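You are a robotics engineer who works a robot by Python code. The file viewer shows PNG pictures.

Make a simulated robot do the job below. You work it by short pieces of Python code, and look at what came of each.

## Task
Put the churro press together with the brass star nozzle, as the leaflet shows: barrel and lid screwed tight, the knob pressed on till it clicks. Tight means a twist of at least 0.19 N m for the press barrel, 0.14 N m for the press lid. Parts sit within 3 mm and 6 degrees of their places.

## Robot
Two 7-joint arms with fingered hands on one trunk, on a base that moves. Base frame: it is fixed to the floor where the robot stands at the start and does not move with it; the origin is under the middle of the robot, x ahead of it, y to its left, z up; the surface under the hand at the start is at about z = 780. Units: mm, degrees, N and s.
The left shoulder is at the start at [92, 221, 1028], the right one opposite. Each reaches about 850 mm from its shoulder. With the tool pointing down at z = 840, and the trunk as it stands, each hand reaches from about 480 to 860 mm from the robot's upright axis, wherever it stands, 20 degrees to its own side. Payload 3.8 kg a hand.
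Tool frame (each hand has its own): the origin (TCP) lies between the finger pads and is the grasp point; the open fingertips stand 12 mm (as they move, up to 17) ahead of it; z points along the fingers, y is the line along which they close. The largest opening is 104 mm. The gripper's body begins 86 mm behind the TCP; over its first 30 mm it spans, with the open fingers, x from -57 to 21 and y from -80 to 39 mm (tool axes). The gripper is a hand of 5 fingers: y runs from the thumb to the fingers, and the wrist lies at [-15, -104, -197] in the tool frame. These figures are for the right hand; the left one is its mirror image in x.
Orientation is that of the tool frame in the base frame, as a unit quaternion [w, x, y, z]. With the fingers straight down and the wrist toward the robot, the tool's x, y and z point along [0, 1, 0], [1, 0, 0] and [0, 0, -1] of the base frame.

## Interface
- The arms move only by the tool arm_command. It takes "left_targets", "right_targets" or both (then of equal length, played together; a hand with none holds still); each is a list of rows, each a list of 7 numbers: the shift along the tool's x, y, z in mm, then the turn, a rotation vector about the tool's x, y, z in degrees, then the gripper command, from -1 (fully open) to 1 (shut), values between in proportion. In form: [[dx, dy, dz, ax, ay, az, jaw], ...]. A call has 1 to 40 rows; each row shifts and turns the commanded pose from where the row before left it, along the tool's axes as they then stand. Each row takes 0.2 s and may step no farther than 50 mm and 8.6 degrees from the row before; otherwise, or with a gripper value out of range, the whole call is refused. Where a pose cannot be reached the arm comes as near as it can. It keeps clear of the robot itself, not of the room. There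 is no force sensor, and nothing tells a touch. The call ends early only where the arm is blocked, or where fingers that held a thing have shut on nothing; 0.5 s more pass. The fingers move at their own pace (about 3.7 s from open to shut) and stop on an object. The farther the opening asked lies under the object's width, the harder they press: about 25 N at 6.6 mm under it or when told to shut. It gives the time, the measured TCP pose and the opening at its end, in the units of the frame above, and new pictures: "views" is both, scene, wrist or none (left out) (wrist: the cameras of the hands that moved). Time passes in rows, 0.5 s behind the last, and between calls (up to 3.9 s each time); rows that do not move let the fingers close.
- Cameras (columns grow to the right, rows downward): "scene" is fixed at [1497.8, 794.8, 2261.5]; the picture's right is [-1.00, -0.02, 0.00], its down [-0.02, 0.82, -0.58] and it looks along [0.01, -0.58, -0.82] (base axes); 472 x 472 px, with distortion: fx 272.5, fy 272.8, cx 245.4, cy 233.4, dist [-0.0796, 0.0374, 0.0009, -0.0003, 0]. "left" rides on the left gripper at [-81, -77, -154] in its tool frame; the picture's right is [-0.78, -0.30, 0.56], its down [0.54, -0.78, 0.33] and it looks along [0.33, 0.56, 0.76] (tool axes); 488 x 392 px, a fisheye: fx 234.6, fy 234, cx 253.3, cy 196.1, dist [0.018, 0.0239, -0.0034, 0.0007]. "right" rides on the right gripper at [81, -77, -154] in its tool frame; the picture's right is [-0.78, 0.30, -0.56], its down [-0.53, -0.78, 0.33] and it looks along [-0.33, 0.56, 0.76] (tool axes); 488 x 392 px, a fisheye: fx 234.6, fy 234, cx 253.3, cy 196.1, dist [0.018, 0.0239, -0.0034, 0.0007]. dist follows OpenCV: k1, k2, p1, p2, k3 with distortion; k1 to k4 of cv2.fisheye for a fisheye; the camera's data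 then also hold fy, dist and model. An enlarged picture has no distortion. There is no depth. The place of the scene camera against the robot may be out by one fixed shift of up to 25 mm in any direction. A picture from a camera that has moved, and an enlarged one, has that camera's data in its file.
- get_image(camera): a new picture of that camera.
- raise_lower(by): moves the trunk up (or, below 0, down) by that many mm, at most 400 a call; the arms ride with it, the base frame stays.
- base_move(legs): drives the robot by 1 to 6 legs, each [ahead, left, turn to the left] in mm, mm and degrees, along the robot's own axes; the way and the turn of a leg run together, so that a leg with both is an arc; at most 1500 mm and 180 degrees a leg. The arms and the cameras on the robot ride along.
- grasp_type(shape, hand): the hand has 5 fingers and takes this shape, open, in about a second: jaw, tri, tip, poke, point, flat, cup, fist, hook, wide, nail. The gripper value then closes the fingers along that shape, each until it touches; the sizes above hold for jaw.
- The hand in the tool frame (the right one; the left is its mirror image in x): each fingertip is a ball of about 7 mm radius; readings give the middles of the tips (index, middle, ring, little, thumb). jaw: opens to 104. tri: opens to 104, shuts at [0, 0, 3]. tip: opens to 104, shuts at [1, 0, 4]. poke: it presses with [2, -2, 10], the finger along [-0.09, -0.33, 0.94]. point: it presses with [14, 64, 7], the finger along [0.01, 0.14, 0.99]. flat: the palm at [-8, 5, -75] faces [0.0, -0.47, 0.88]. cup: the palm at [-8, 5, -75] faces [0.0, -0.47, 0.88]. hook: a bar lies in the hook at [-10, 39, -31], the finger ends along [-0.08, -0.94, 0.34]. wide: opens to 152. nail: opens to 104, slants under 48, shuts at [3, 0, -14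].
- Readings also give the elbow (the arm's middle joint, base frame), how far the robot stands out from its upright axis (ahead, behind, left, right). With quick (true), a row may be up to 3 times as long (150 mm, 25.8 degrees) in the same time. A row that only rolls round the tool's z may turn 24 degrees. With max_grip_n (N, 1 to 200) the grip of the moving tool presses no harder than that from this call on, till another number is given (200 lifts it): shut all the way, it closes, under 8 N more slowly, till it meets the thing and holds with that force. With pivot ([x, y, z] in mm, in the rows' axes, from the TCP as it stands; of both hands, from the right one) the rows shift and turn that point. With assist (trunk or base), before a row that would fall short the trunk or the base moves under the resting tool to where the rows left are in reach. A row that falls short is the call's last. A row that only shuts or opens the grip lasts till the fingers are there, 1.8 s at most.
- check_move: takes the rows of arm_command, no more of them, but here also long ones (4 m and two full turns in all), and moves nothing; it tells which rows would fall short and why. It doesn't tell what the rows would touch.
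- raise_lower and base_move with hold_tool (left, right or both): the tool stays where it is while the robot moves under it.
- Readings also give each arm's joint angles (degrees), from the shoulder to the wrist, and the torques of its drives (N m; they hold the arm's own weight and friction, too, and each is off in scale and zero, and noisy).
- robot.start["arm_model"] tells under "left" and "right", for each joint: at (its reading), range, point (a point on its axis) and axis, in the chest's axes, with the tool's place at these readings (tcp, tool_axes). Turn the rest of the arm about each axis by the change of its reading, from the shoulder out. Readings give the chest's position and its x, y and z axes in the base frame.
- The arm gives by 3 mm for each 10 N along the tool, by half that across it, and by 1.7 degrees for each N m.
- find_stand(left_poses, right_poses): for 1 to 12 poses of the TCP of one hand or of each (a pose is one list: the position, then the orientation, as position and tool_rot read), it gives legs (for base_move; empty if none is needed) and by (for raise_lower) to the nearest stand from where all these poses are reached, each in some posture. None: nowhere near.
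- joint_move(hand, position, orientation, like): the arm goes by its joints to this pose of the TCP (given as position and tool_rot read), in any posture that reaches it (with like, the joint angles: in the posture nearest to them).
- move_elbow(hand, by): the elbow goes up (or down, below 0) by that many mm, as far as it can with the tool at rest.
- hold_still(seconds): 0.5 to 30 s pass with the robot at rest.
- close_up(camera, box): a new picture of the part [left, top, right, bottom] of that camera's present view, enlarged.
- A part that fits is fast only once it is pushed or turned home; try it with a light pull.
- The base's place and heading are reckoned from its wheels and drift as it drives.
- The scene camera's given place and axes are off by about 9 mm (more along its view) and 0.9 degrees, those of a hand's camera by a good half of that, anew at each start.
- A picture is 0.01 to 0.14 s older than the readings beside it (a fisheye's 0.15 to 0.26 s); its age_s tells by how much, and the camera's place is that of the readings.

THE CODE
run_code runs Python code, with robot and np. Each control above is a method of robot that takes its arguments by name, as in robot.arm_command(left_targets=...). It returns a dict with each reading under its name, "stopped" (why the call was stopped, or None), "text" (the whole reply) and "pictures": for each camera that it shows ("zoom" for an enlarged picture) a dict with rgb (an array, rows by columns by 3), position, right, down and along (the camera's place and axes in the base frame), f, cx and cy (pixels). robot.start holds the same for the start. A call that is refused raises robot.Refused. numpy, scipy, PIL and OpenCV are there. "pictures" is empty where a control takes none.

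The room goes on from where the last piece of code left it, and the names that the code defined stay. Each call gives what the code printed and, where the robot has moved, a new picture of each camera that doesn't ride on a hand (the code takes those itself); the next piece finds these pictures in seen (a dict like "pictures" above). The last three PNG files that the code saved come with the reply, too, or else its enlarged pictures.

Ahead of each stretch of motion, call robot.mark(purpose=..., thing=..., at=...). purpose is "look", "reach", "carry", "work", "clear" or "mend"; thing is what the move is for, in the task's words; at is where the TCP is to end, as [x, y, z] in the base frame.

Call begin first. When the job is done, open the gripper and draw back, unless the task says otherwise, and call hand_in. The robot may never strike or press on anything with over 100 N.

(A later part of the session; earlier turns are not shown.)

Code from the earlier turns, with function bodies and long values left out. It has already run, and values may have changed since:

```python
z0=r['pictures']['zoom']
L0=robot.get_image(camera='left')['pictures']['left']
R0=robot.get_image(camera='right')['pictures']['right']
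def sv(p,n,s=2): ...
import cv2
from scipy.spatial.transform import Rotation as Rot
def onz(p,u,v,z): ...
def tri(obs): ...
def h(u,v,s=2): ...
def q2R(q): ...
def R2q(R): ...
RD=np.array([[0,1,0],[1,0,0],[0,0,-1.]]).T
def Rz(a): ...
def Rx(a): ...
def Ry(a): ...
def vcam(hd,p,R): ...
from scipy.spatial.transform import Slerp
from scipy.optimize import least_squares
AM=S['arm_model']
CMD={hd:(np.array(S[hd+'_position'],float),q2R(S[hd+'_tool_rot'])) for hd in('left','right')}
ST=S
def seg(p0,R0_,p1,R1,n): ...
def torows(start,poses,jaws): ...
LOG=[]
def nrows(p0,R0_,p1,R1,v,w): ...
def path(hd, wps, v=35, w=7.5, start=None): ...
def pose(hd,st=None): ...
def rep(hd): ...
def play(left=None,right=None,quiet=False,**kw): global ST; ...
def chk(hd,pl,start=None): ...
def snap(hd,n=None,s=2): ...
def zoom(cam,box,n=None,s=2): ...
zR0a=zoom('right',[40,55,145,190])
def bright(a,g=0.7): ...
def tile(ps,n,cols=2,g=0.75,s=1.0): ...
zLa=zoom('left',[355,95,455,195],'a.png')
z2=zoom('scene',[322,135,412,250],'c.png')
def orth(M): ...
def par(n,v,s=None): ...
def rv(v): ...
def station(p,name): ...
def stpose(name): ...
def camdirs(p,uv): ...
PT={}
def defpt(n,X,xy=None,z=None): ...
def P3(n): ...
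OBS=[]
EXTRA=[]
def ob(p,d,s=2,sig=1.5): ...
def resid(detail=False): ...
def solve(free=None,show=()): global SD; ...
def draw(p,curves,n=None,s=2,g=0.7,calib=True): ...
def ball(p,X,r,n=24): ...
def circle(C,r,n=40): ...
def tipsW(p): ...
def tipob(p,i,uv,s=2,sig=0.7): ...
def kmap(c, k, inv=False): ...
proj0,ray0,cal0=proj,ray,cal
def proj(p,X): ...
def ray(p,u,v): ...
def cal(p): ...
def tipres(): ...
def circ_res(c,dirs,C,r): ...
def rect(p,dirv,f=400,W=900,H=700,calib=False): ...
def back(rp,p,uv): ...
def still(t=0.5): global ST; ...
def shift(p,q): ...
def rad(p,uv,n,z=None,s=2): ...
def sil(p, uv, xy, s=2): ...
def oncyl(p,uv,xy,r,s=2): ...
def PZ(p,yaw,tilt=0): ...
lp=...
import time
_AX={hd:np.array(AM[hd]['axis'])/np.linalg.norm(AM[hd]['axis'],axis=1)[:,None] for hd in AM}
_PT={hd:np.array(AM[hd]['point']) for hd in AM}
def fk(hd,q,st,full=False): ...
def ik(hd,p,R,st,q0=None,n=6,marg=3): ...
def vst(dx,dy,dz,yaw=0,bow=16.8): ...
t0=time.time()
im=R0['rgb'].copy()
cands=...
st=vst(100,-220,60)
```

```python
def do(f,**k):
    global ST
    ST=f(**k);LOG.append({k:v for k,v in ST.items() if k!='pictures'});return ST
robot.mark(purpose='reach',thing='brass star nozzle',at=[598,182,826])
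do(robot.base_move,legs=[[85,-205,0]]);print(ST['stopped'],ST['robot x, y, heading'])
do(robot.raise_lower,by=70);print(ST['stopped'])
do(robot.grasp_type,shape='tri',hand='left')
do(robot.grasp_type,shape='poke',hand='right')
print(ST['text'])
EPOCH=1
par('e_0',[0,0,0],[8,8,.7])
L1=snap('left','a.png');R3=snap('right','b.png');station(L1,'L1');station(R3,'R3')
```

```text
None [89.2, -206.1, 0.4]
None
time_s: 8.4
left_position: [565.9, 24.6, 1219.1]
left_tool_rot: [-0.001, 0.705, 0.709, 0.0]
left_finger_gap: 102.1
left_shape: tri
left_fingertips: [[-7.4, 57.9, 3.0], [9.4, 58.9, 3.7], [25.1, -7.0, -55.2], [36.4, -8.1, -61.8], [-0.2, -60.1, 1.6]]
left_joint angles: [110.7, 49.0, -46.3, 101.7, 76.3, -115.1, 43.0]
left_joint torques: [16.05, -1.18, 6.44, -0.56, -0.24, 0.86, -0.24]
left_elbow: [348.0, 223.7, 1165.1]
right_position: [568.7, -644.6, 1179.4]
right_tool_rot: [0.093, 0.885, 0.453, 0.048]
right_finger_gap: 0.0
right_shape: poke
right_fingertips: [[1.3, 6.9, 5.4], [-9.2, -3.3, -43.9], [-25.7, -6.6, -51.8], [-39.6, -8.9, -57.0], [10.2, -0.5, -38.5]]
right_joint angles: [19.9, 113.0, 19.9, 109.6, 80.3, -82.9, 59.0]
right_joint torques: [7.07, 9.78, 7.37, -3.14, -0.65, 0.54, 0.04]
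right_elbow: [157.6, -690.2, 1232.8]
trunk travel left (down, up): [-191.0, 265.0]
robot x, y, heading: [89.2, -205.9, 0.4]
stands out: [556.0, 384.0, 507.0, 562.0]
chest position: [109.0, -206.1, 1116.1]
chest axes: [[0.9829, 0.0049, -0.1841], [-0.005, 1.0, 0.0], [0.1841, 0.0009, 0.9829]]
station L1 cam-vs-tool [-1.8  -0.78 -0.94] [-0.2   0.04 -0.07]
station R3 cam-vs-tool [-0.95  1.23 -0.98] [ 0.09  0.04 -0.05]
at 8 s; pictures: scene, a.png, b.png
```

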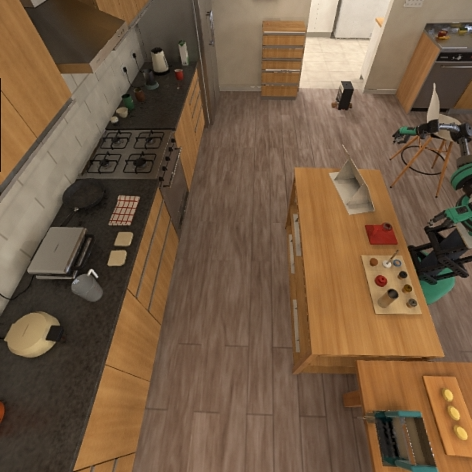

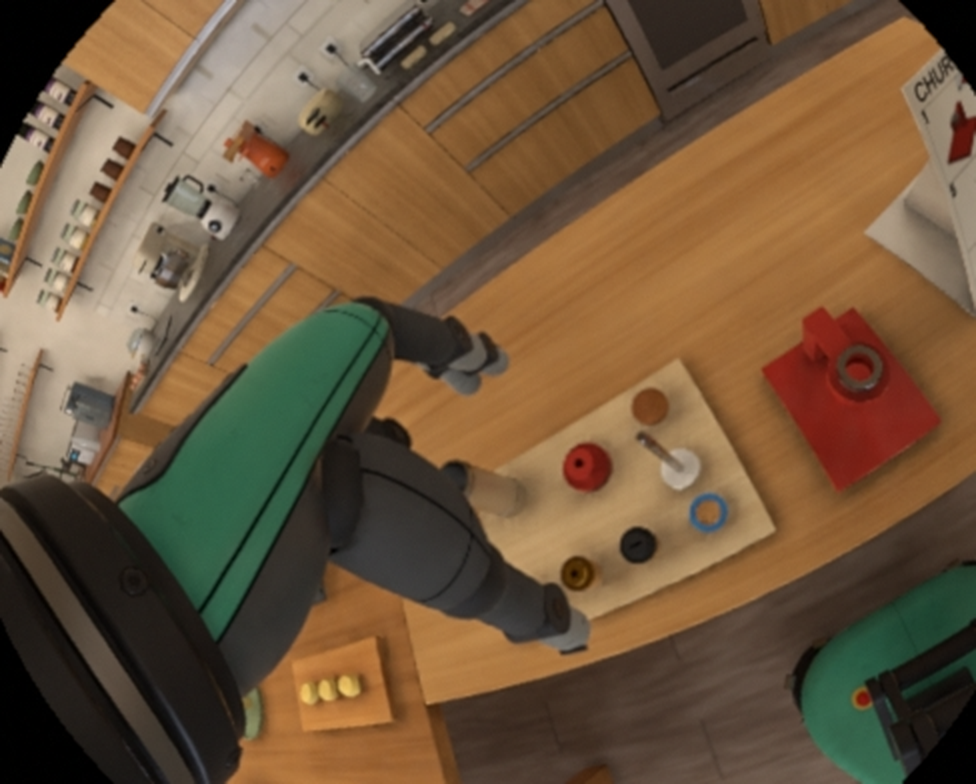

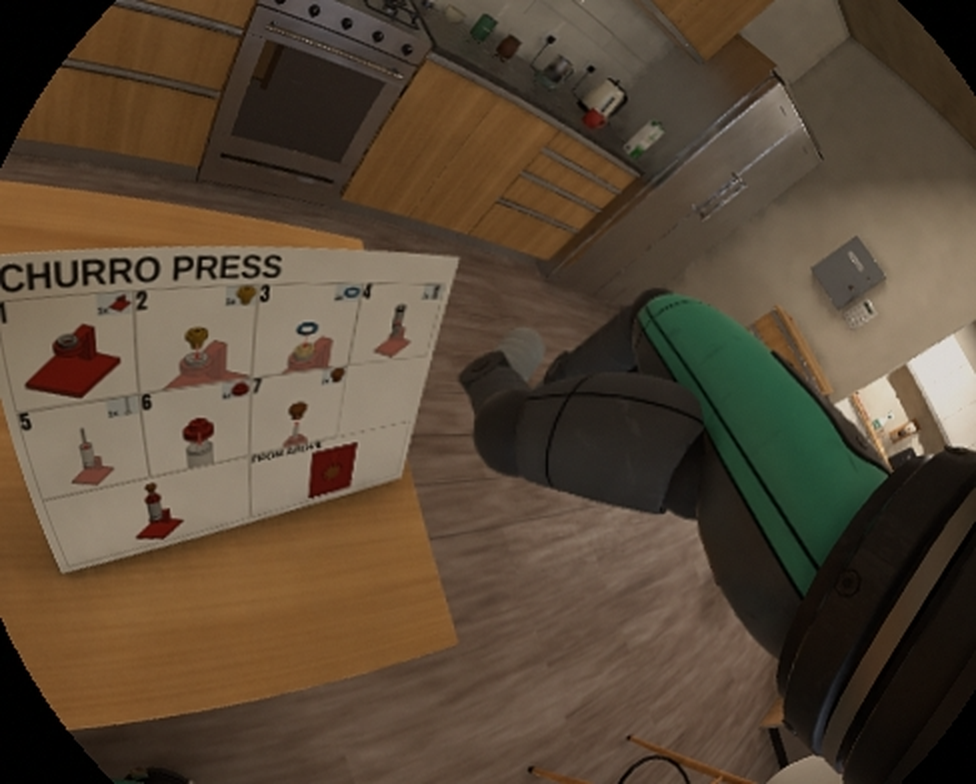

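```python
def Z(hd,box,stn,n=None,s=2):
    box=[max(0,box[0]),max(0,box[1]),min(488,box[2]),min(392 if hd!='scene' else 472,box[3])]
    p=zoom(hd,box,n,s);station(p,stn);return p
zL1a=Z('left',[270,170,395,300],'L1','a.png')
zL1b=Z('left',[375,110,480,250],'L1','b.png')
zR3a=Z('right',[20,115,245,330],'R3','c.png')
zR3b=Z('right',[70,140,190,260],'R3')
```

```text
at 8 s; pictures: a.png, b.png, c.png
```

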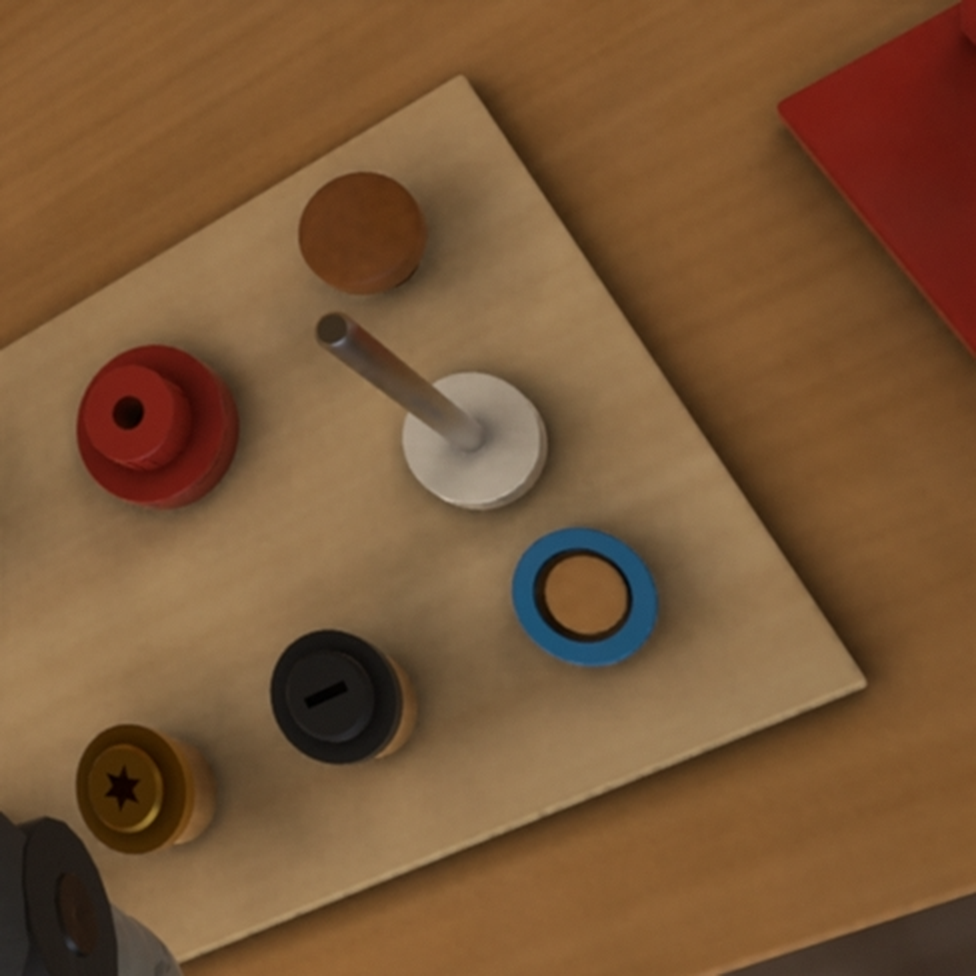

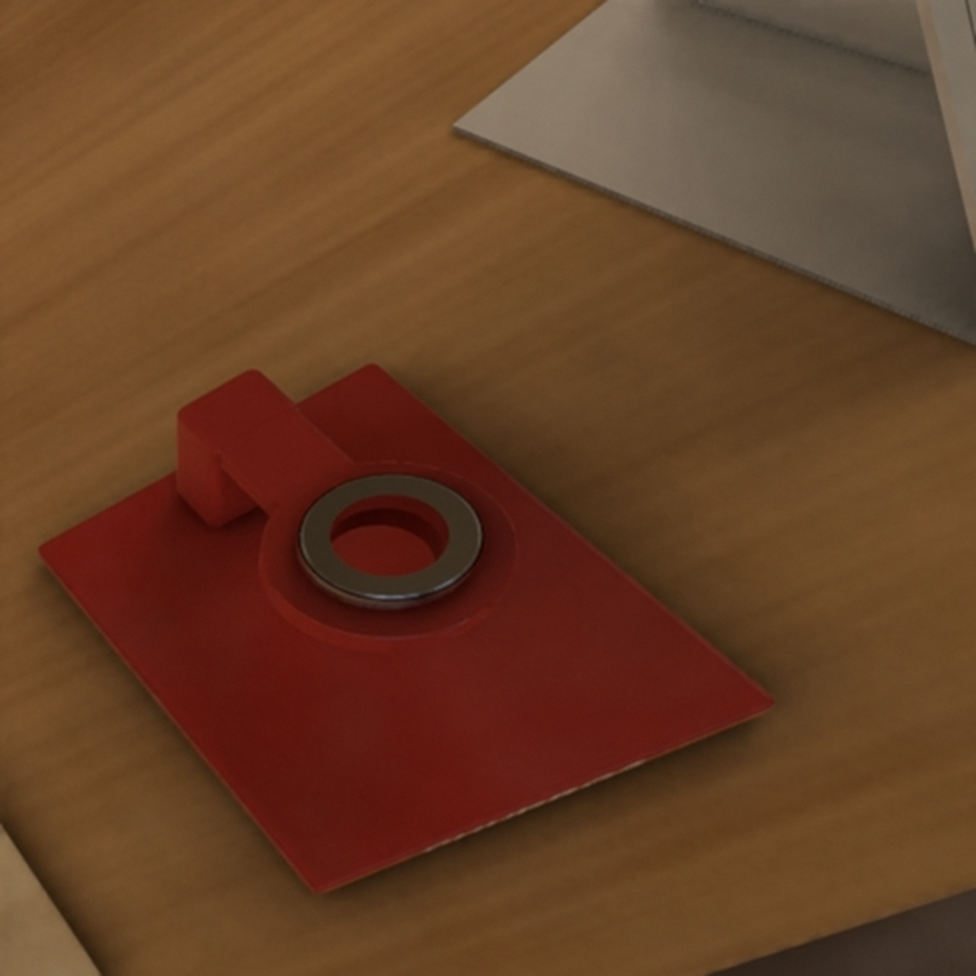

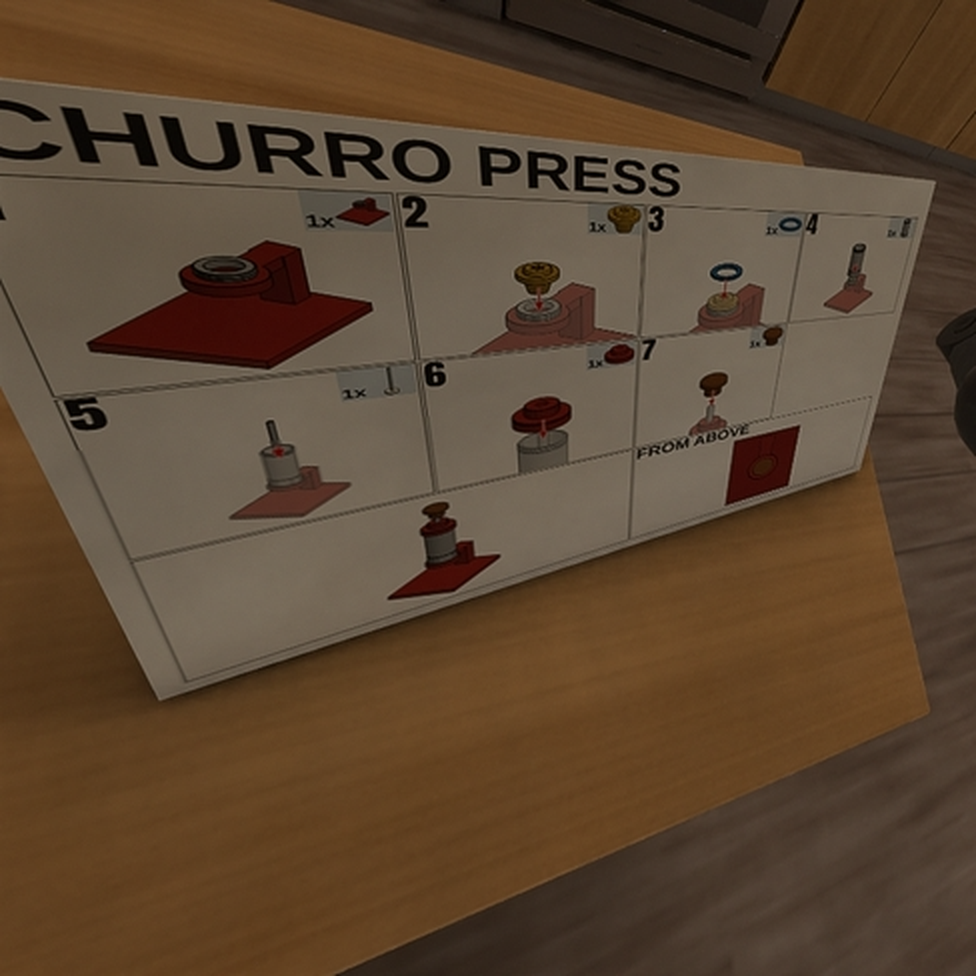

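```python
defpt('knob',[748,10,818])
ob(zLa,dict(knob=(127,421,2.5)));ob(zR0a,dict(knob=(706,448,2.5)));ob(z0,dict(knob=(275,260,2)))
ob(zL1a,dict(star=(122.5,787.5),slit=(325.5,694.5),peg=(585,593.5),rodtop=(331,329),lidhole=(128,412),knob=(362,233,2),matFR=(462,73,3),matNR=(868,684,3)))
ob(zL1b,dict(collar=(389,535.5),plFL=(37,549,3),plNL=(318,892,3),plNR=(777,703,3),plFR=(372,361,3),postFL=(177,411,3),postFR=(256,366,3),lfKL=(453,125,2)))
ob(L1,dict(lfTL=(902,88,1.5)))
ob(zR3a,dict(lfBL=(160,700),lfTR=(936,181),tabNR=(930,713)),sig=2)
ob(R3,dict(k2=(323,2),k3=(354,17),k4=(383,33),k5=(409,49),pg1=(551,39),pg2=(591,69),cup=(595,118,2)),sig=1.3)
solve(show=('s_','k_'))
for n in list(PT)[:23]+['knob']: print(n,P3(n),SD[PT[n][0]],SD[PT[n][1]])
for hd in CMD: CMD[hd]=pose(hd)
RH=Rz(28)@Ry(-44)@RD
print(chk('right',path('right',[([540,-420,1000],Rz(0)@Ry(-30)@RD,-1),([566,-262,820],RH,-1)])))
print(chk('left',path('left',[([598,182,900],Rz(0)@RD,-1),([598,182,826],Rz(0)@RD,-1)])))
for z in (990,1040):
    print('  ',z,[y for y in range(150,-200,-10) if ik('left',np.array([627,-211,z]),Rz(y)@RD,ST,n=3)[0]<1 ])
print([round(ik('left',np.array(q[:3]),q2R(q[3:]),ST,n=3)[0]) for q in lp[:6]+[PZ([749,256,900],30),PZ([663,14,940],-10),PZ([627,-211,1180],-20),PZ([627,-211,1180],0),PZ([650,-80,1180],-15)]])
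```

```text
cost 57.2 n 189
  res R3 k2 [-3.07  4.44]
  res R3 k3 [-2.02  3.16]
m_left [ 5.87  6.42  5.62  0.02 -0.16 -0.37] +- [0.8  0.92 1.03 0.16 0.16 0.11]
m_right [ 0.04 -0.27  5.   -0.8   0.08  0.19] +- [0.77 0.86 1.02 0.13 0.13 0.12]
m_scene [ -7.5    7.07 -14.88  -0.31  -0.4    0.98] +- [6.13 5.12 6.57 0.13 0.17 0.16]
s_L0 [-0.09  0.26  0.26 -0.01 -0.01  0.06] +- [0.56 0.56 0.52 0.08 0.09 0.08]
s_R0 [ 0.06 -0.21  0.36 -0.   -0.04 -0.07] +- [0.49 0.47 0.52 0.09 0.08 0.07]
k_left [0.13 0.  ] +- [0.21 0.  ]
k_right [-0.16  0.  ] +- [0.17 0.  ]
k_scene [-0.07 -0.  ] +- [0.27 0.  ]
s_R2 [ 0.03 -0.03  0.14 -0.02 -0.19 -0.02] +- [0.52 0.5  0.54 0.08 0.07 0.07]
e_0 [-1.1   3.75 -0.04] +- [1.02 1.43 0.1 ]
s_L1 [-0.   -0.09 -0.22  0.    0.02 -0.06] +- [0.49 0.48 0.45 0.08 0.09 0.08]
s_R3 [ 0.01  0.07 -0.29  0.03  0.24  0.07] +- [0.49 0.48 0.49 0.09 0.08 0.08]
star [598.82 185.96 831.9 ] [1.67 1.63] [2.2]
slit [598.31 100.56 831.9 ] [1.57 1.38] [2.2]
round [599.38 271.46 831.9 ] [1.82 1.91] [2.2]
peg [597.49  10.15 803.9 ] [1.52 1.21] [2.27]
rodtop [663.27  17.34 957.45] [1.41 1.11] [1.71]
lidhole [729.78 128.58 824.24] [1.87 1.51] [2.26]
barreltop [750.22 259.76 923.04] [2.04 1.86] [2.06]
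collar [ 627.38 -208.56  885.54] [1.31 0.93] [1.93]
lfTL [ 766.64 -388.44 1042.47] [1.75 1.19] [1.62]
lfTR [ 840.41 -803.61 1042.47] [2.13 2.6 ] [1.62]
lfBL [ 618.75 -415.06  779.17] [1.45 1.21] [2.55]
lfKL [ 807.61 -380.81  779.12] [2.02 1.38] [2.53]
tabNR [ 461.05 -843.01  777.23] [1.99 3.04] [2.81]
postFL [ 712.84 -194.1   871.5 ] [1.7  1.03] [2.15]
postFR [ 713.08 -224.79  871.5 ] [1.7  1.04] [2.15]
matFR [802.44 -51.42 786.71] [1.98 1.31] [2.33]
matNR [542.33 -49.79 786.71] [1.48 1.18] [2.33]
matNL [545.04 320.8  786.71] [2.   2.15] [2.33]
matFL [806.14 320.39 786.71] [2.35 2.14] [2.33]
plFL [ 724.42 -135.02  789.6 ] [1.83 1.18] [2.35]
plNL [ 543.62 -134.29  789.6 ] [1.45 1.12] [2.35]
plNR [ 543.12 -283.9   789.6 ] [1.39 1.09] [2.35]
plFR [ 723.52 -284.35  789.6 ] [1.77 1.15] [2.35]
knob [749.21  12.63 817.23] [1.87 1.31] [2.37]
right hand would fall short: row 6, 7, 8, 9, 10, 11, 12, 13, 14, 15, 16 (row 6: joint 4 at its end (1 is at the shoulder); short by 7.0 mm and 1.0 degrees; another posture of the arm reaches the last pose; with assist the robot looks for a place from which the rows are in reach)
right fingertips at the last pose, as now bent (base frame): [[571.0, -256.0, 822.0], [539.0, -284.0, 850.0], [540.0, -302.0, 853.0], [542.0, -317.0, 856.0], [536.0, -265.0, 848.0]]
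every row is in reach
left fingertips at the last pose, as now bent (base frame): [[655.0, 173.0, 822.0], [656.0, 190.0, 821.0], [590.0, 207.0, 880.0], [589.0, 218.0, 887.0], [537.0, 182.0, 823.0]]
   990 [100, 90, 80, 70, 60, 50, 40, 30, 20, 10, 0, -10, -20, -30, -40, -50, -60, -70, -80, -90, -100, -110, -120, -130, -140, -150]
   1040 [90, 80, 70, 60, 50, 40, 30, 20, 10, 0, -10, -20, -30, -40, -50, -60, -70, -80, -90, -100, -110, -120, -130, -140]
[0, 0, 0, 0, 0, 0, 0, 0, 0, 0, 0]
at 8 s; pictures: scene
```

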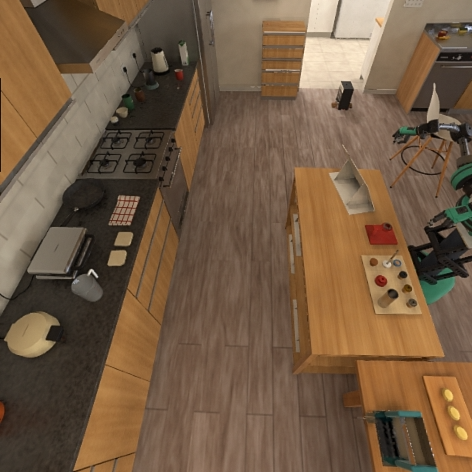

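```python
OBS[:]=[o for o in OBS if not(o[0] is R3 and o[1] in('k2','k3','k4','k5'))]
from scipy.ndimage import gaussian_filter1d
def J(gap): return float(np.clip(1-2*gap/104.,-1,1))
def flow(hd,wps,v=36,w=7.5,sm=0.7,settle=1,start=None,n=None):
    # smooth path through waypoints (pos,R,jaw[,v]); corners rounded, eased at both ends
    p,R=start or CMD[hd];T=[0];P=[p];Rs=[R];Js=[]
    for wp in wps:
        p1=np.array(wp[0],float);vv=wp[3] if len(wp)>3 else v
        T.append(T[-1]+max(np.linalg.norm(p1-P[-1])/vv,np.degrees(Rot.from_matrix(Rs[-1].T@wp[1]).magnitude())/w,.05))
        P.append(p1);Rs.append(wp[1]);Js.append(wp[2])
    T=np.array(T);P=np.array(P);Q=Rot.from_matrix(Rs).as_quat()
    for i in range(1,len(Q)):
        if Q[i]@Q[i-1]<0: Q[i]*=-1
    sl=Slerp(T,Rot.from_quat(Q));W=2*sm
    N=n or max(1,int(np.ceil(T[-1]+W-1e-6)));poses=[];jaws=[]
    for i in range(1,N+1):
        t=(T[-1]+W)*i/N;ts=np.clip(t-np.linspace(0,W,15),0,T[-1])
        pp=np.array([np.interp(ts,T,P[:,k]).mean() for k in range(3)])
        poses.append((pp,sl(ts).mean().as_matrix()));jaws.append(Js[min(len(Js)-1,max(0,np.searchsorted(T,ts.mean())-1))])
    poses[-1]=(P[-1],Rs[-1])
    return poses+[poses[-1]]*settle,jaws+[Js[-1]]*settle
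pr=flow('right',[([635,-420,1110],Rz(5)@Ry(-12)@RD,-1),([590,-300,920],Rz(25)@Ry(-26)@RD,-1),([562,-266,815],RH,-1)],v=40)
print(len(pr[0]),chk('right',pr))
pl=flow('left',[([599,185,950],RD,J(68)),([599,185,872],RD,J(68))],n=len(pr[0])-1)
print(chk('left',pl))
```

```text
18 every row is in reach
right fingertips at the last pose, as now bent (base frame): [[567.0, -260.0, 817.0], [536.0, -288.0, 845.0], [536.0, -306.0, 848.0], [538.0, -321.0, 851.0], [532.0, -268.0, 843.0]]
every row is in reach
left fingertips at the last pose, as now bent (base frame): [[657.0, 176.0, 868.0], [658.0, 193.0, 867.0], [592.0, 209.0, 926.0], [591.0, 220.0, 933.0], [539.0, 184.0, 869.0]]
at 8 s; pictures: scene
```

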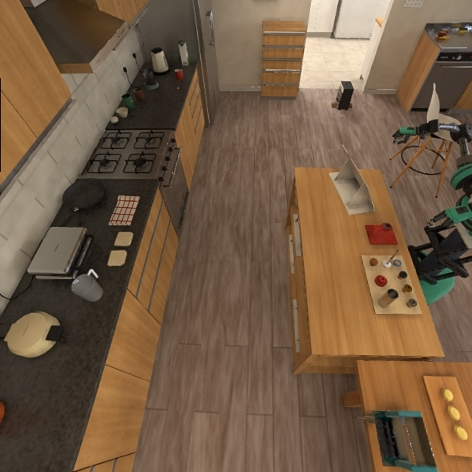

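```python
robot.mark(purpose='reach',thing='brass star nozzle',at=[599,185,826])
play(left=pl,right=pr)
print(ST['left_fingertips'],ST['chest position'],ST['robot x, y, heading'])
L2=snap('left','a.png');R4=snap('right','b.png');station(L2,'L2');station(R4,'R4')
```

```text
left t 12.5 pos [598.2 184.6 870.4] err [-0.8 -0.4 -1.6] rot err [ 0.   -0.16 -0.32] gap 67.6 stopped None
   q [71.9, 88.3, -67.9, 112.7, 68.4, -50.9, 31.2] tq [10.67, 6.22, 9.94, 0.99, -0.22, 1.11, -0.15] elbow [181.5, 307.6, 1100.8]
right t 12.5 pos [ 560.7 -265.8  815.2] err [-1.3  0.2  0.2] rot err [0.02 0.15 0.28] gap 0.0 stopped None
   q [-66.2, 143.7, 27.4, 128.3, -38.9, -71.4, 137.9] tq [12.51, 0.85, 5.6, 1.15, -0.56, -0.55, 0.03] elbow [392.4, -587.3, 1141.0]
[[-8.9, 40.7, 3.7], [8.8, 41.9, 4.3], [25.1, -7.0, -55.2], [35.8, -8.0, -61.5], [-0.5, -41.7, 2.5]] [109.1, -206.2, 1116.3] [89.2, -205.9, 0.4]
station L2 cam-vs-tool [-0.11 -1.62  0.23] [-0.05 -0.06  0.11]
station R4 cam-vs-tool [1.14 0.81 0.24] [-0.    0.06 -0.03]
at 12 s; pictures: scene, a.png, b.png
```

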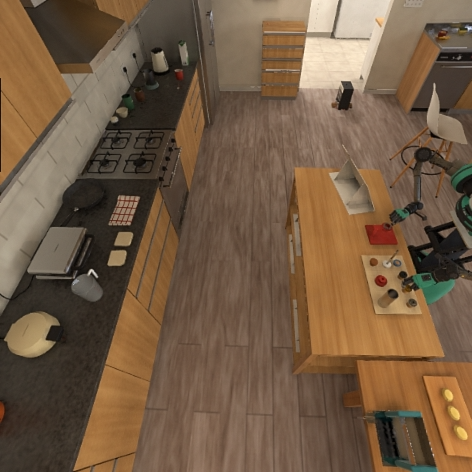

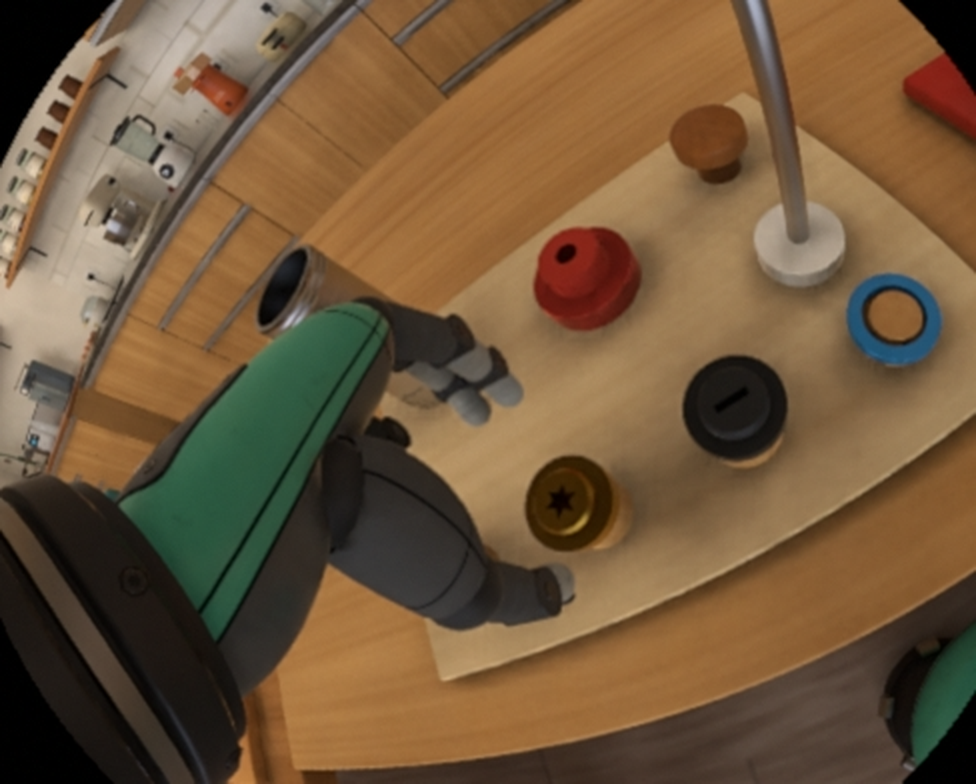

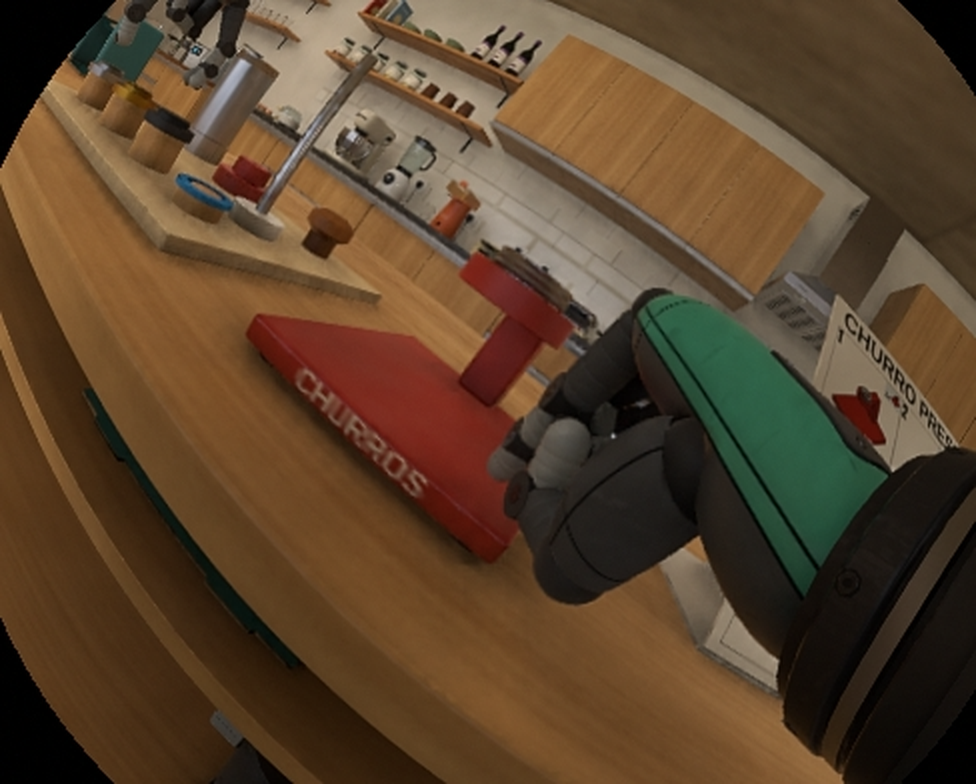

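```python
print(ST['right_fingertips'])
zL2a=Z('left',[235,165,400,330],'L2','a.png')
zL2b=Z('left',[325,40,480,195],'L2','b.png')
zR4a=Z('right',[75,18,200,158],'R4','c.png',2.5)
zR4b=Z('right',[220,105,305,190],'R4')
zR4c=Z('right',[30,15,110,95],'R4')
zL2c=Z('left',[255,100,332,177],'L2')
zR4d=Z('right',[110,130,280,300],'R4')
```

```text
[[2.3, -0.5, 3.4], [-9.1, -3.1, -46.2], [-25.4, -7.6, -55.4], [-38.1, -9.0, -62.2], [5.3, -2.9, -40.9]]
at 12 s; pictures: a.png, b.png, c.png
```

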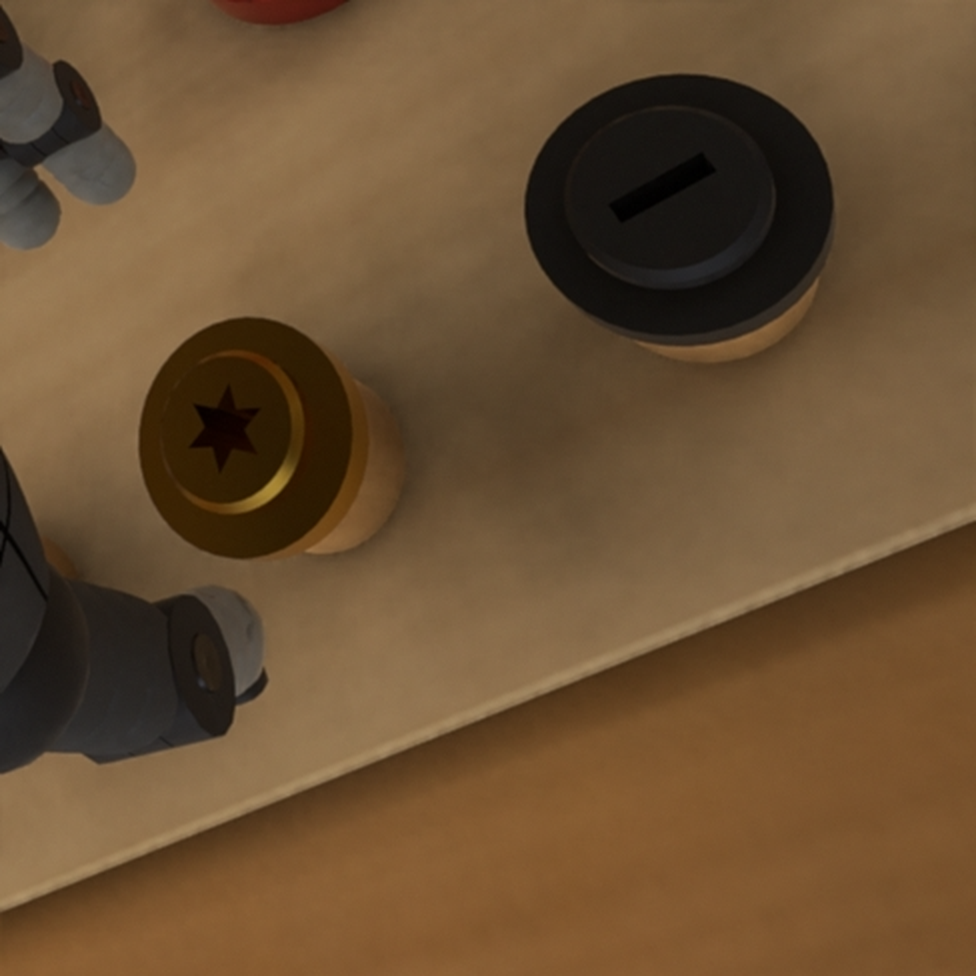

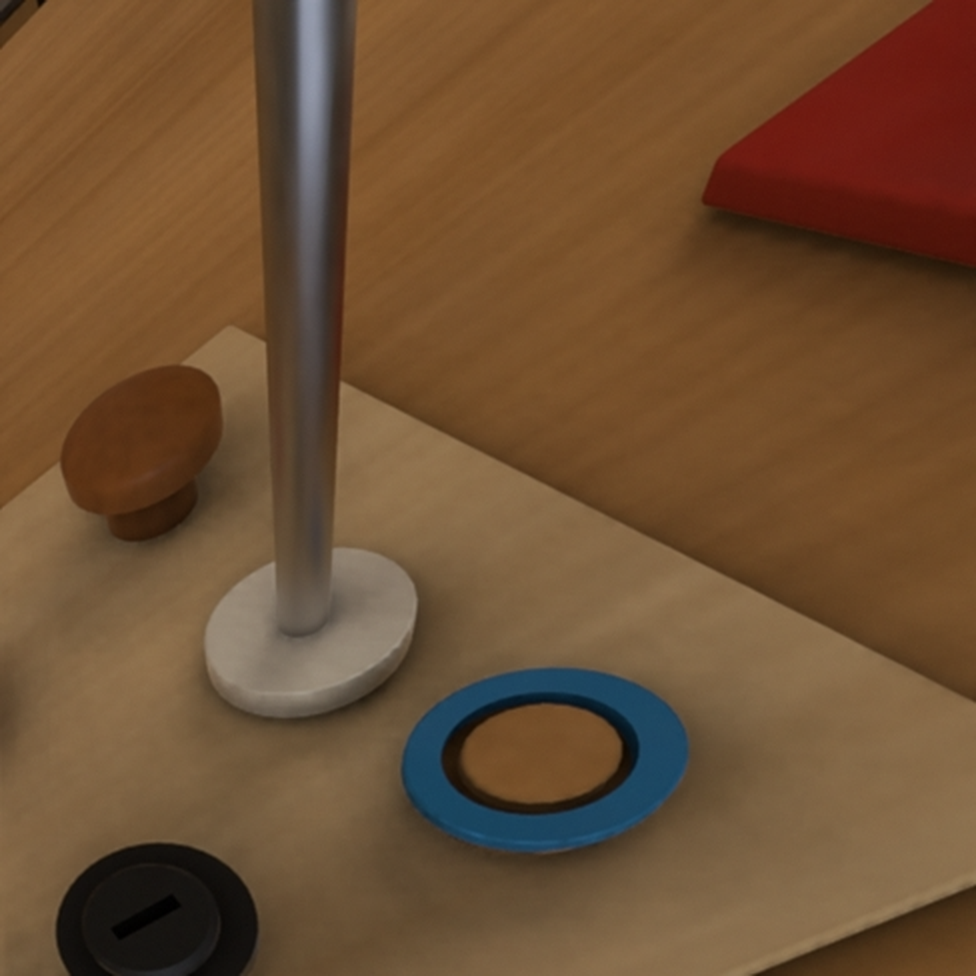

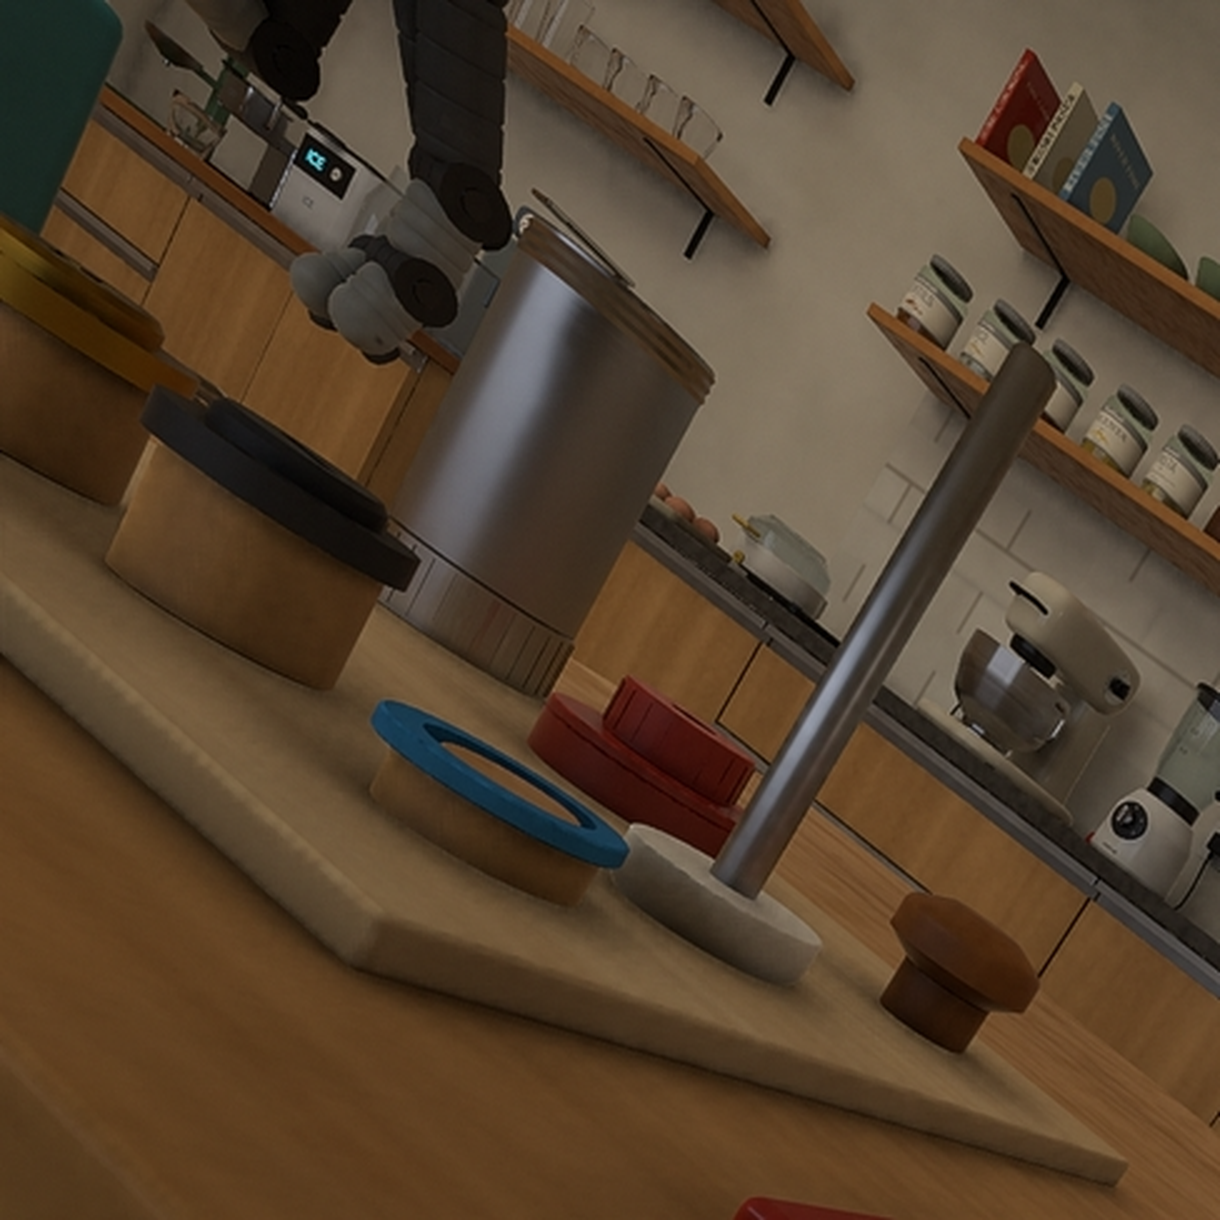

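```python
draw(zR4b,[circle(P3('collar'),24),circle(P3('collar')-[0,0,14],36)],'a.png');sv(zR4c,'b.png');sv(zL2c,'c.png')
```

```text
at 12 s; pictures: a.png, b.png, c.png
```

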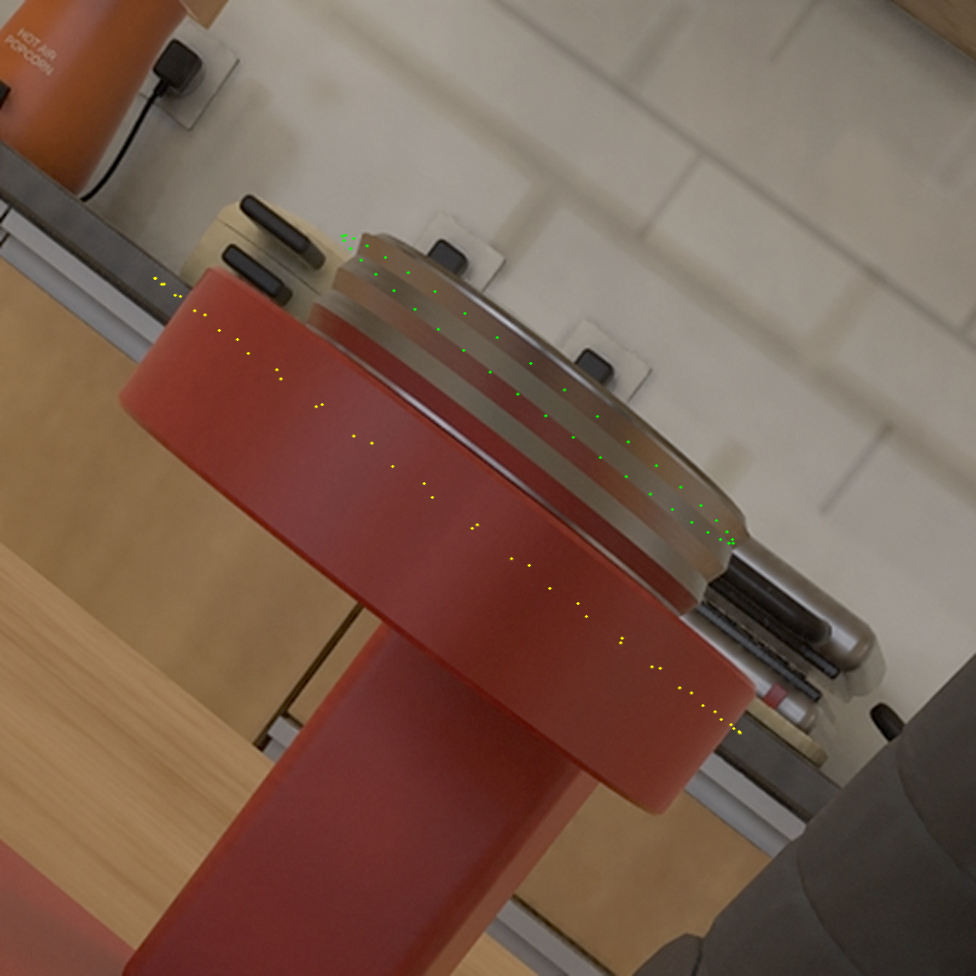

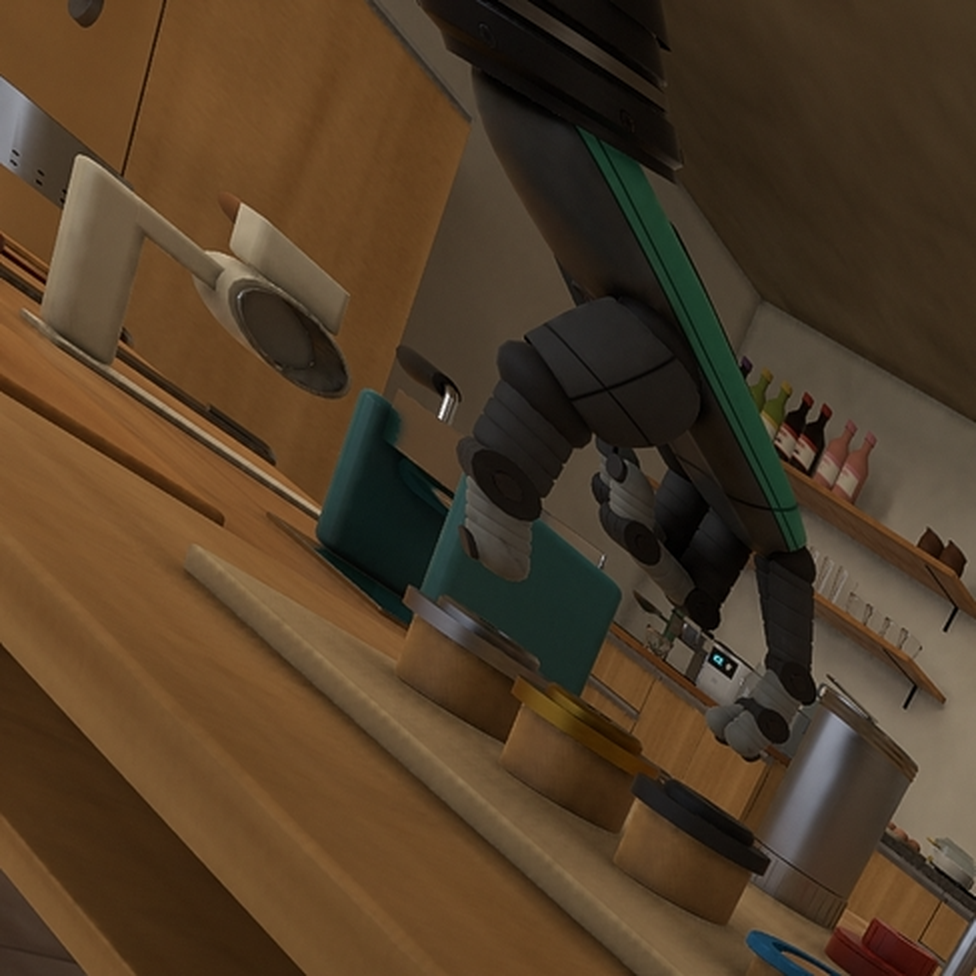

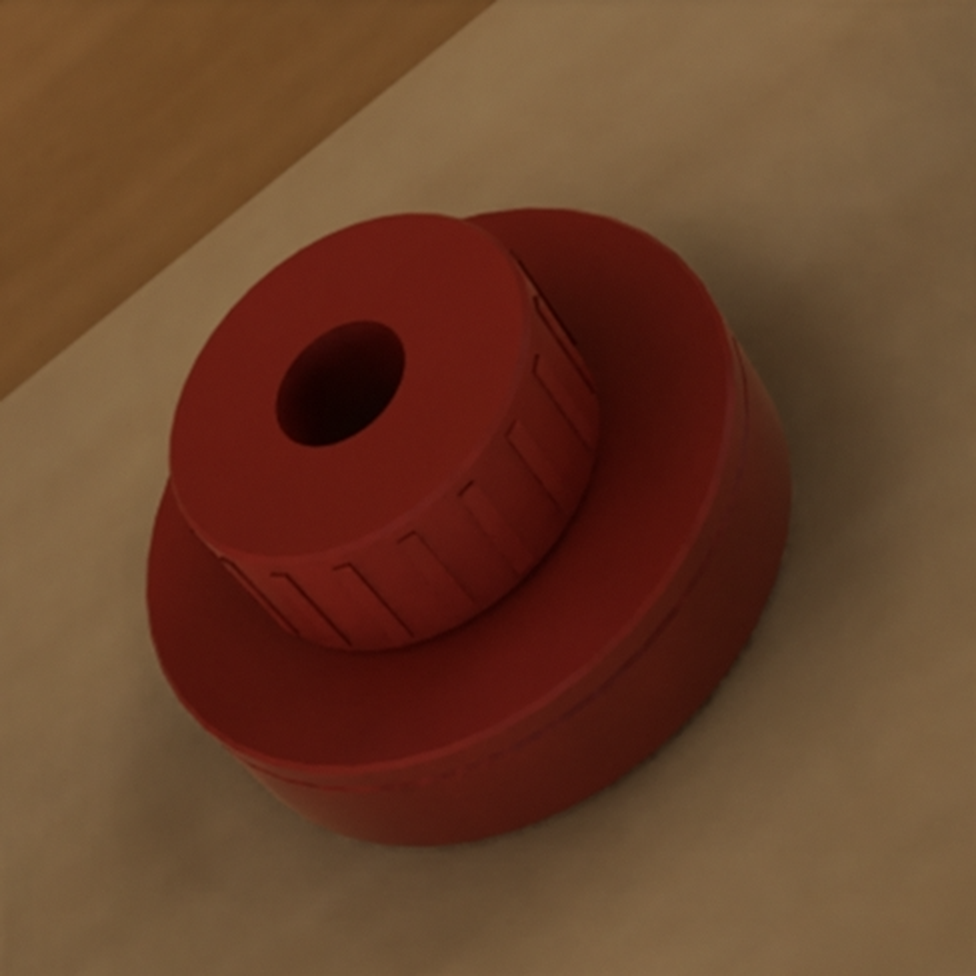

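```python
def mid(p,a,b,s=2):
    # pixel (scaled) of the bisector of two silhouette corners
    o,d1=ray0(p,*h(*a,s));o,d2=ray0(p,*h(*b,s));u=proj0(p,o+100*(d1+d2))[0];return tuple((u+.5)*s-.5)
ob(zL2a,dict(star=(225,428.5),slit=(662,187)))
ob(zL2b,dict(peg=(541.5,751.5,2),matFR=(229,323,3),knob=(143,440,3)))
ob(zL2c,dict(lidhole=(340.5,383,4)))
ob(L2,dict(matNL=(441,680)))
ob(zR4a,dict(peg=(*mid(zR4a,(424,722),(596,824),2.5),3),rodtop=(1039,358,3),matFR=(1128,1162,4),matNR=(383,915,6),barreltop=(*mid(zR4a,(535,213),(718,377),2.5),3),lidhole=(*mid(zR4a,(628,676),(756,765),2.5),3),knob=(*mid(zR4a,(896,911),(1033,996),2.5),3)),2.5)
ob(zR4b,dict(collar=(*mid(zR4b,(364,229),(749,524)),4)))
ob(R4,dict(lfTL=(838,295),plNL=(257,313,2),plFL=(413,336,2)),sig=1.3)
XOBS=[]
def xres():
    out=[np.zeros(0)]
    for p,q,i,uv,sg in XOBS: out.append((proj(cal(p),tipsW(q)[i])[0]-uv)/sg)
    return np.concatenate(out)
EXTRA.append(xres)
XOBS.append((zR4a,L2,0,np.array(h(361,313,2.5)),2));XOBS.append((zR4a,L2,1,np.array(h(320,283,2.5)),2))
tipob(zL2a,0,(103,172));tipob(zL2a,1,(29,217))
t0=time.time();solve(show=('s_','k_'));print(time.time()-t0,xres(),tipres())
for n in list(PT)[:23]+['knob']: print(n,P3(n),SD[PT[n][0]],SD[PT[n][1]])
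S25=lambda n,*uv:print(n,[sil(zR4a,u,P3(n),2.5) for u in uv])
S25('slit',(157,386),(140,419),(419,560),(404,591),(388,513),(106,562),(333,687))
S25('peg',(381,701),(372,722),(629,848),(620,866),(370,792),(575,903))
S25('barreltop',(535,213),(718,377),(703,403),(576,643),(548,696))
S25('lidhole',(628,676),(604,720),(553,693),(529,742))
S25('rodtop',(632,827),(823,943),(803,979),(1055,380),(1015,347))
S25('knob',(905,898),(891,922),(1038,984),(1027,1008),(990,1013),(964,1051),(881,998),(980,915))
print('collar',[sil(zR4b,u,P3('collar')) for u in [(362,233),(748,530),(306,323),(693,612),(211,266),(757,686),(118,400),(658,815)]])
```

```text
cost 45.7 n 225
m_left [ 5.75  7.53  5.42 -0.12 -0.07 -0.43] +- [0.59 0.64 0.73 0.1  0.13 0.09]
m_right [ 0.31 -1.43  3.57 -0.69 -0.05  0.17] +- [0.64 0.66 0.77 0.11 0.1  0.08]
m_scene [-14.42   4.8  -23.2   -0.25  -0.38   0.74] +- [4.67 4.15 5.65 0.12 0.16 0.12]
s_L0 [-0.31  0.11  0.38 -0.    0.02 -0.02] +- [0.55 0.52 0.5  0.08 0.08 0.08]
s_R0 [ 0.25 -0.01  0.3  -0.05  0.01 -0.07] +- [0.47 0.46 0.49 0.08 0.07 0.07]
k_left [-0.03 -0.  ] +- [0.18 0.  ]
k_right [-0.13 -0.  ] +- [0.15 0.  ]
k_scene [-0.02 -0.  ] +- [0.27 0.  ]
s_R2 [ 0.06 -0.09  0.11 -0.   -0.09  0.  ] +- [0.51 0.49 0.53 0.08 0.07 0.07]
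e_0 [-0.04  0.99  0.07] +- [0.69 1.07 0.08]
s_L1 [-0.01 -0.17 -0.25 -0.01  0.01 -0.01] +- [0.45 0.44 0.44 0.08 0.08 0.08]
s_R3 [-0.01  0.12 -0.14  0.06  0.05  0.04] +- [0.48 0.48 0.49 0.09 0.08 0.08]
s_L2 [ 0.19  0.06  0.   -0.   -0.03  0.02] +- [0.45 0.43 0.42 0.09 0.09 0.08]
s_R4 [-0.16 -0.02 -0.14 -0.04 -0.04  0.01] +- [0.46 0.42 0.44 0.08 0.09 0.08]
7.988107442855835 [0.24 0.01 0.76 0.6 ] [ 0.12  0.74 -0.36 -0.34  0.61  1.55  0.55  0.94 -0.39  0.5  -1.11  0.72 -1.08 -0.88  0.89  0.53  0.19 -1.27  0.22 -0.49 -0.24 -0.65 -0.07 -0.51]
star [596.79 183.4  836.13] [0.66 0.62] [0.72]
slit [596.62  98.55 836.13] [0.62 0.54] [0.72]
round [597.24 268.16 836.13] [0.83 0.79] [0.72]
peg [595.85   8.7  808.85] [0.62 0.54] [0.73]
rodtop [661.79  16.28 960.28] [0.62 0.53] [0.62]
lidhole [727.   126.89 827.93] [0.74 0.63] [0.76]
barreltop [747.23 257.18 926.46] [0.92 0.87] [0.89]
collar [ 626.81 -208.69  888.28] [0.69 0.5 ] [0.61]
lfTL [ 765.45 -386.93 1044.81] [1.14 0.78] [0.85]
lfTR [ 840.09 -799.29 1044.81] [1.61 1.75] [0.85]
lfBL [ 618.66 -413.67  783.9 ] [1.02 0.81] [1.33]
lfKL [ 805.48 -379.01  783.86] [1.21 0.94] [1.21]
tabNR [ 463.09 -839.01  782.06] [1.83 2.33] [1.79]
postFL [ 711.48 -193.95  874.88] [1.09 0.65] [1.11]
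postFR [ 711.81 -224.46  874.88] [1.1  0.67] [1.11]
matFR [799.67 -51.54 791.41] [0.91 0.72] [0.75]
matNR [541.47 -51.08 791.41] [0.7  0.63] [0.75]
matNL [543.16 317.13 791.41] [0.92 0.94] [0.75]
matFL [802.35 317.52 791.41] [1.1 1. ] [0.75]
plFL [ 722.16 -134.9   794.98] [1.01 0.74] [0.81]
plNL [ 543.08 -135.    794.98] [0.81 0.7 ] [0.81]
plNR [ 542.78 -283.69  794.98] [0.87 0.7 ] [0.81]
plFR [ 721.68 -283.4   794.98] [1.04 0.75] [0.81]
knob [746.56  11.41 821.3 ] [0.84 0.65] [0.87]
slit [(22.0, 829.7), (22.3, 822.0), (22.1, 829.8), (22.2, 821.7), (14.5, 834.8), (18.7, 791.9), (18.9, 792.9)]
peg [(22.6, 808.9), (22.4, 804.3), (22.2, 809.3), (22.4, 804.7), (18.2, 791.3), (18.7, 791.9)]
barreltop [(28.4, 926.9), (29.2, 926.5), (28.9, 916.0), (29.3, 816.9), (29.3, 794.0)]
lidhole [(19.5, 827.1), (19.5, 811.0), (33.0, 809.3), (32.6, 792.0)]
rodtop [(23.9, 806.0), (24.4, 807.2), (24.8, 795.4), (5.0, 958.9), (5.2, 957.6)]
knob [(23.2, 824.9), (23.1, 815.8), (23.2, 827.0), (24.4, 818.0), (15.6, 809.2), (15.2, 793.2), (14.2, 792.8), (2.6, 834.5)]
collar [(23.3, 887.1), (23.9, 887.6), (22.6, 877.1), (24.6, 878.2), (33.1, 875.8), (34.1, 876.3), (32.9, 860.3), (34.2, 860.4)]
at 12 s; pictures: none, as the robot has not moved
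```

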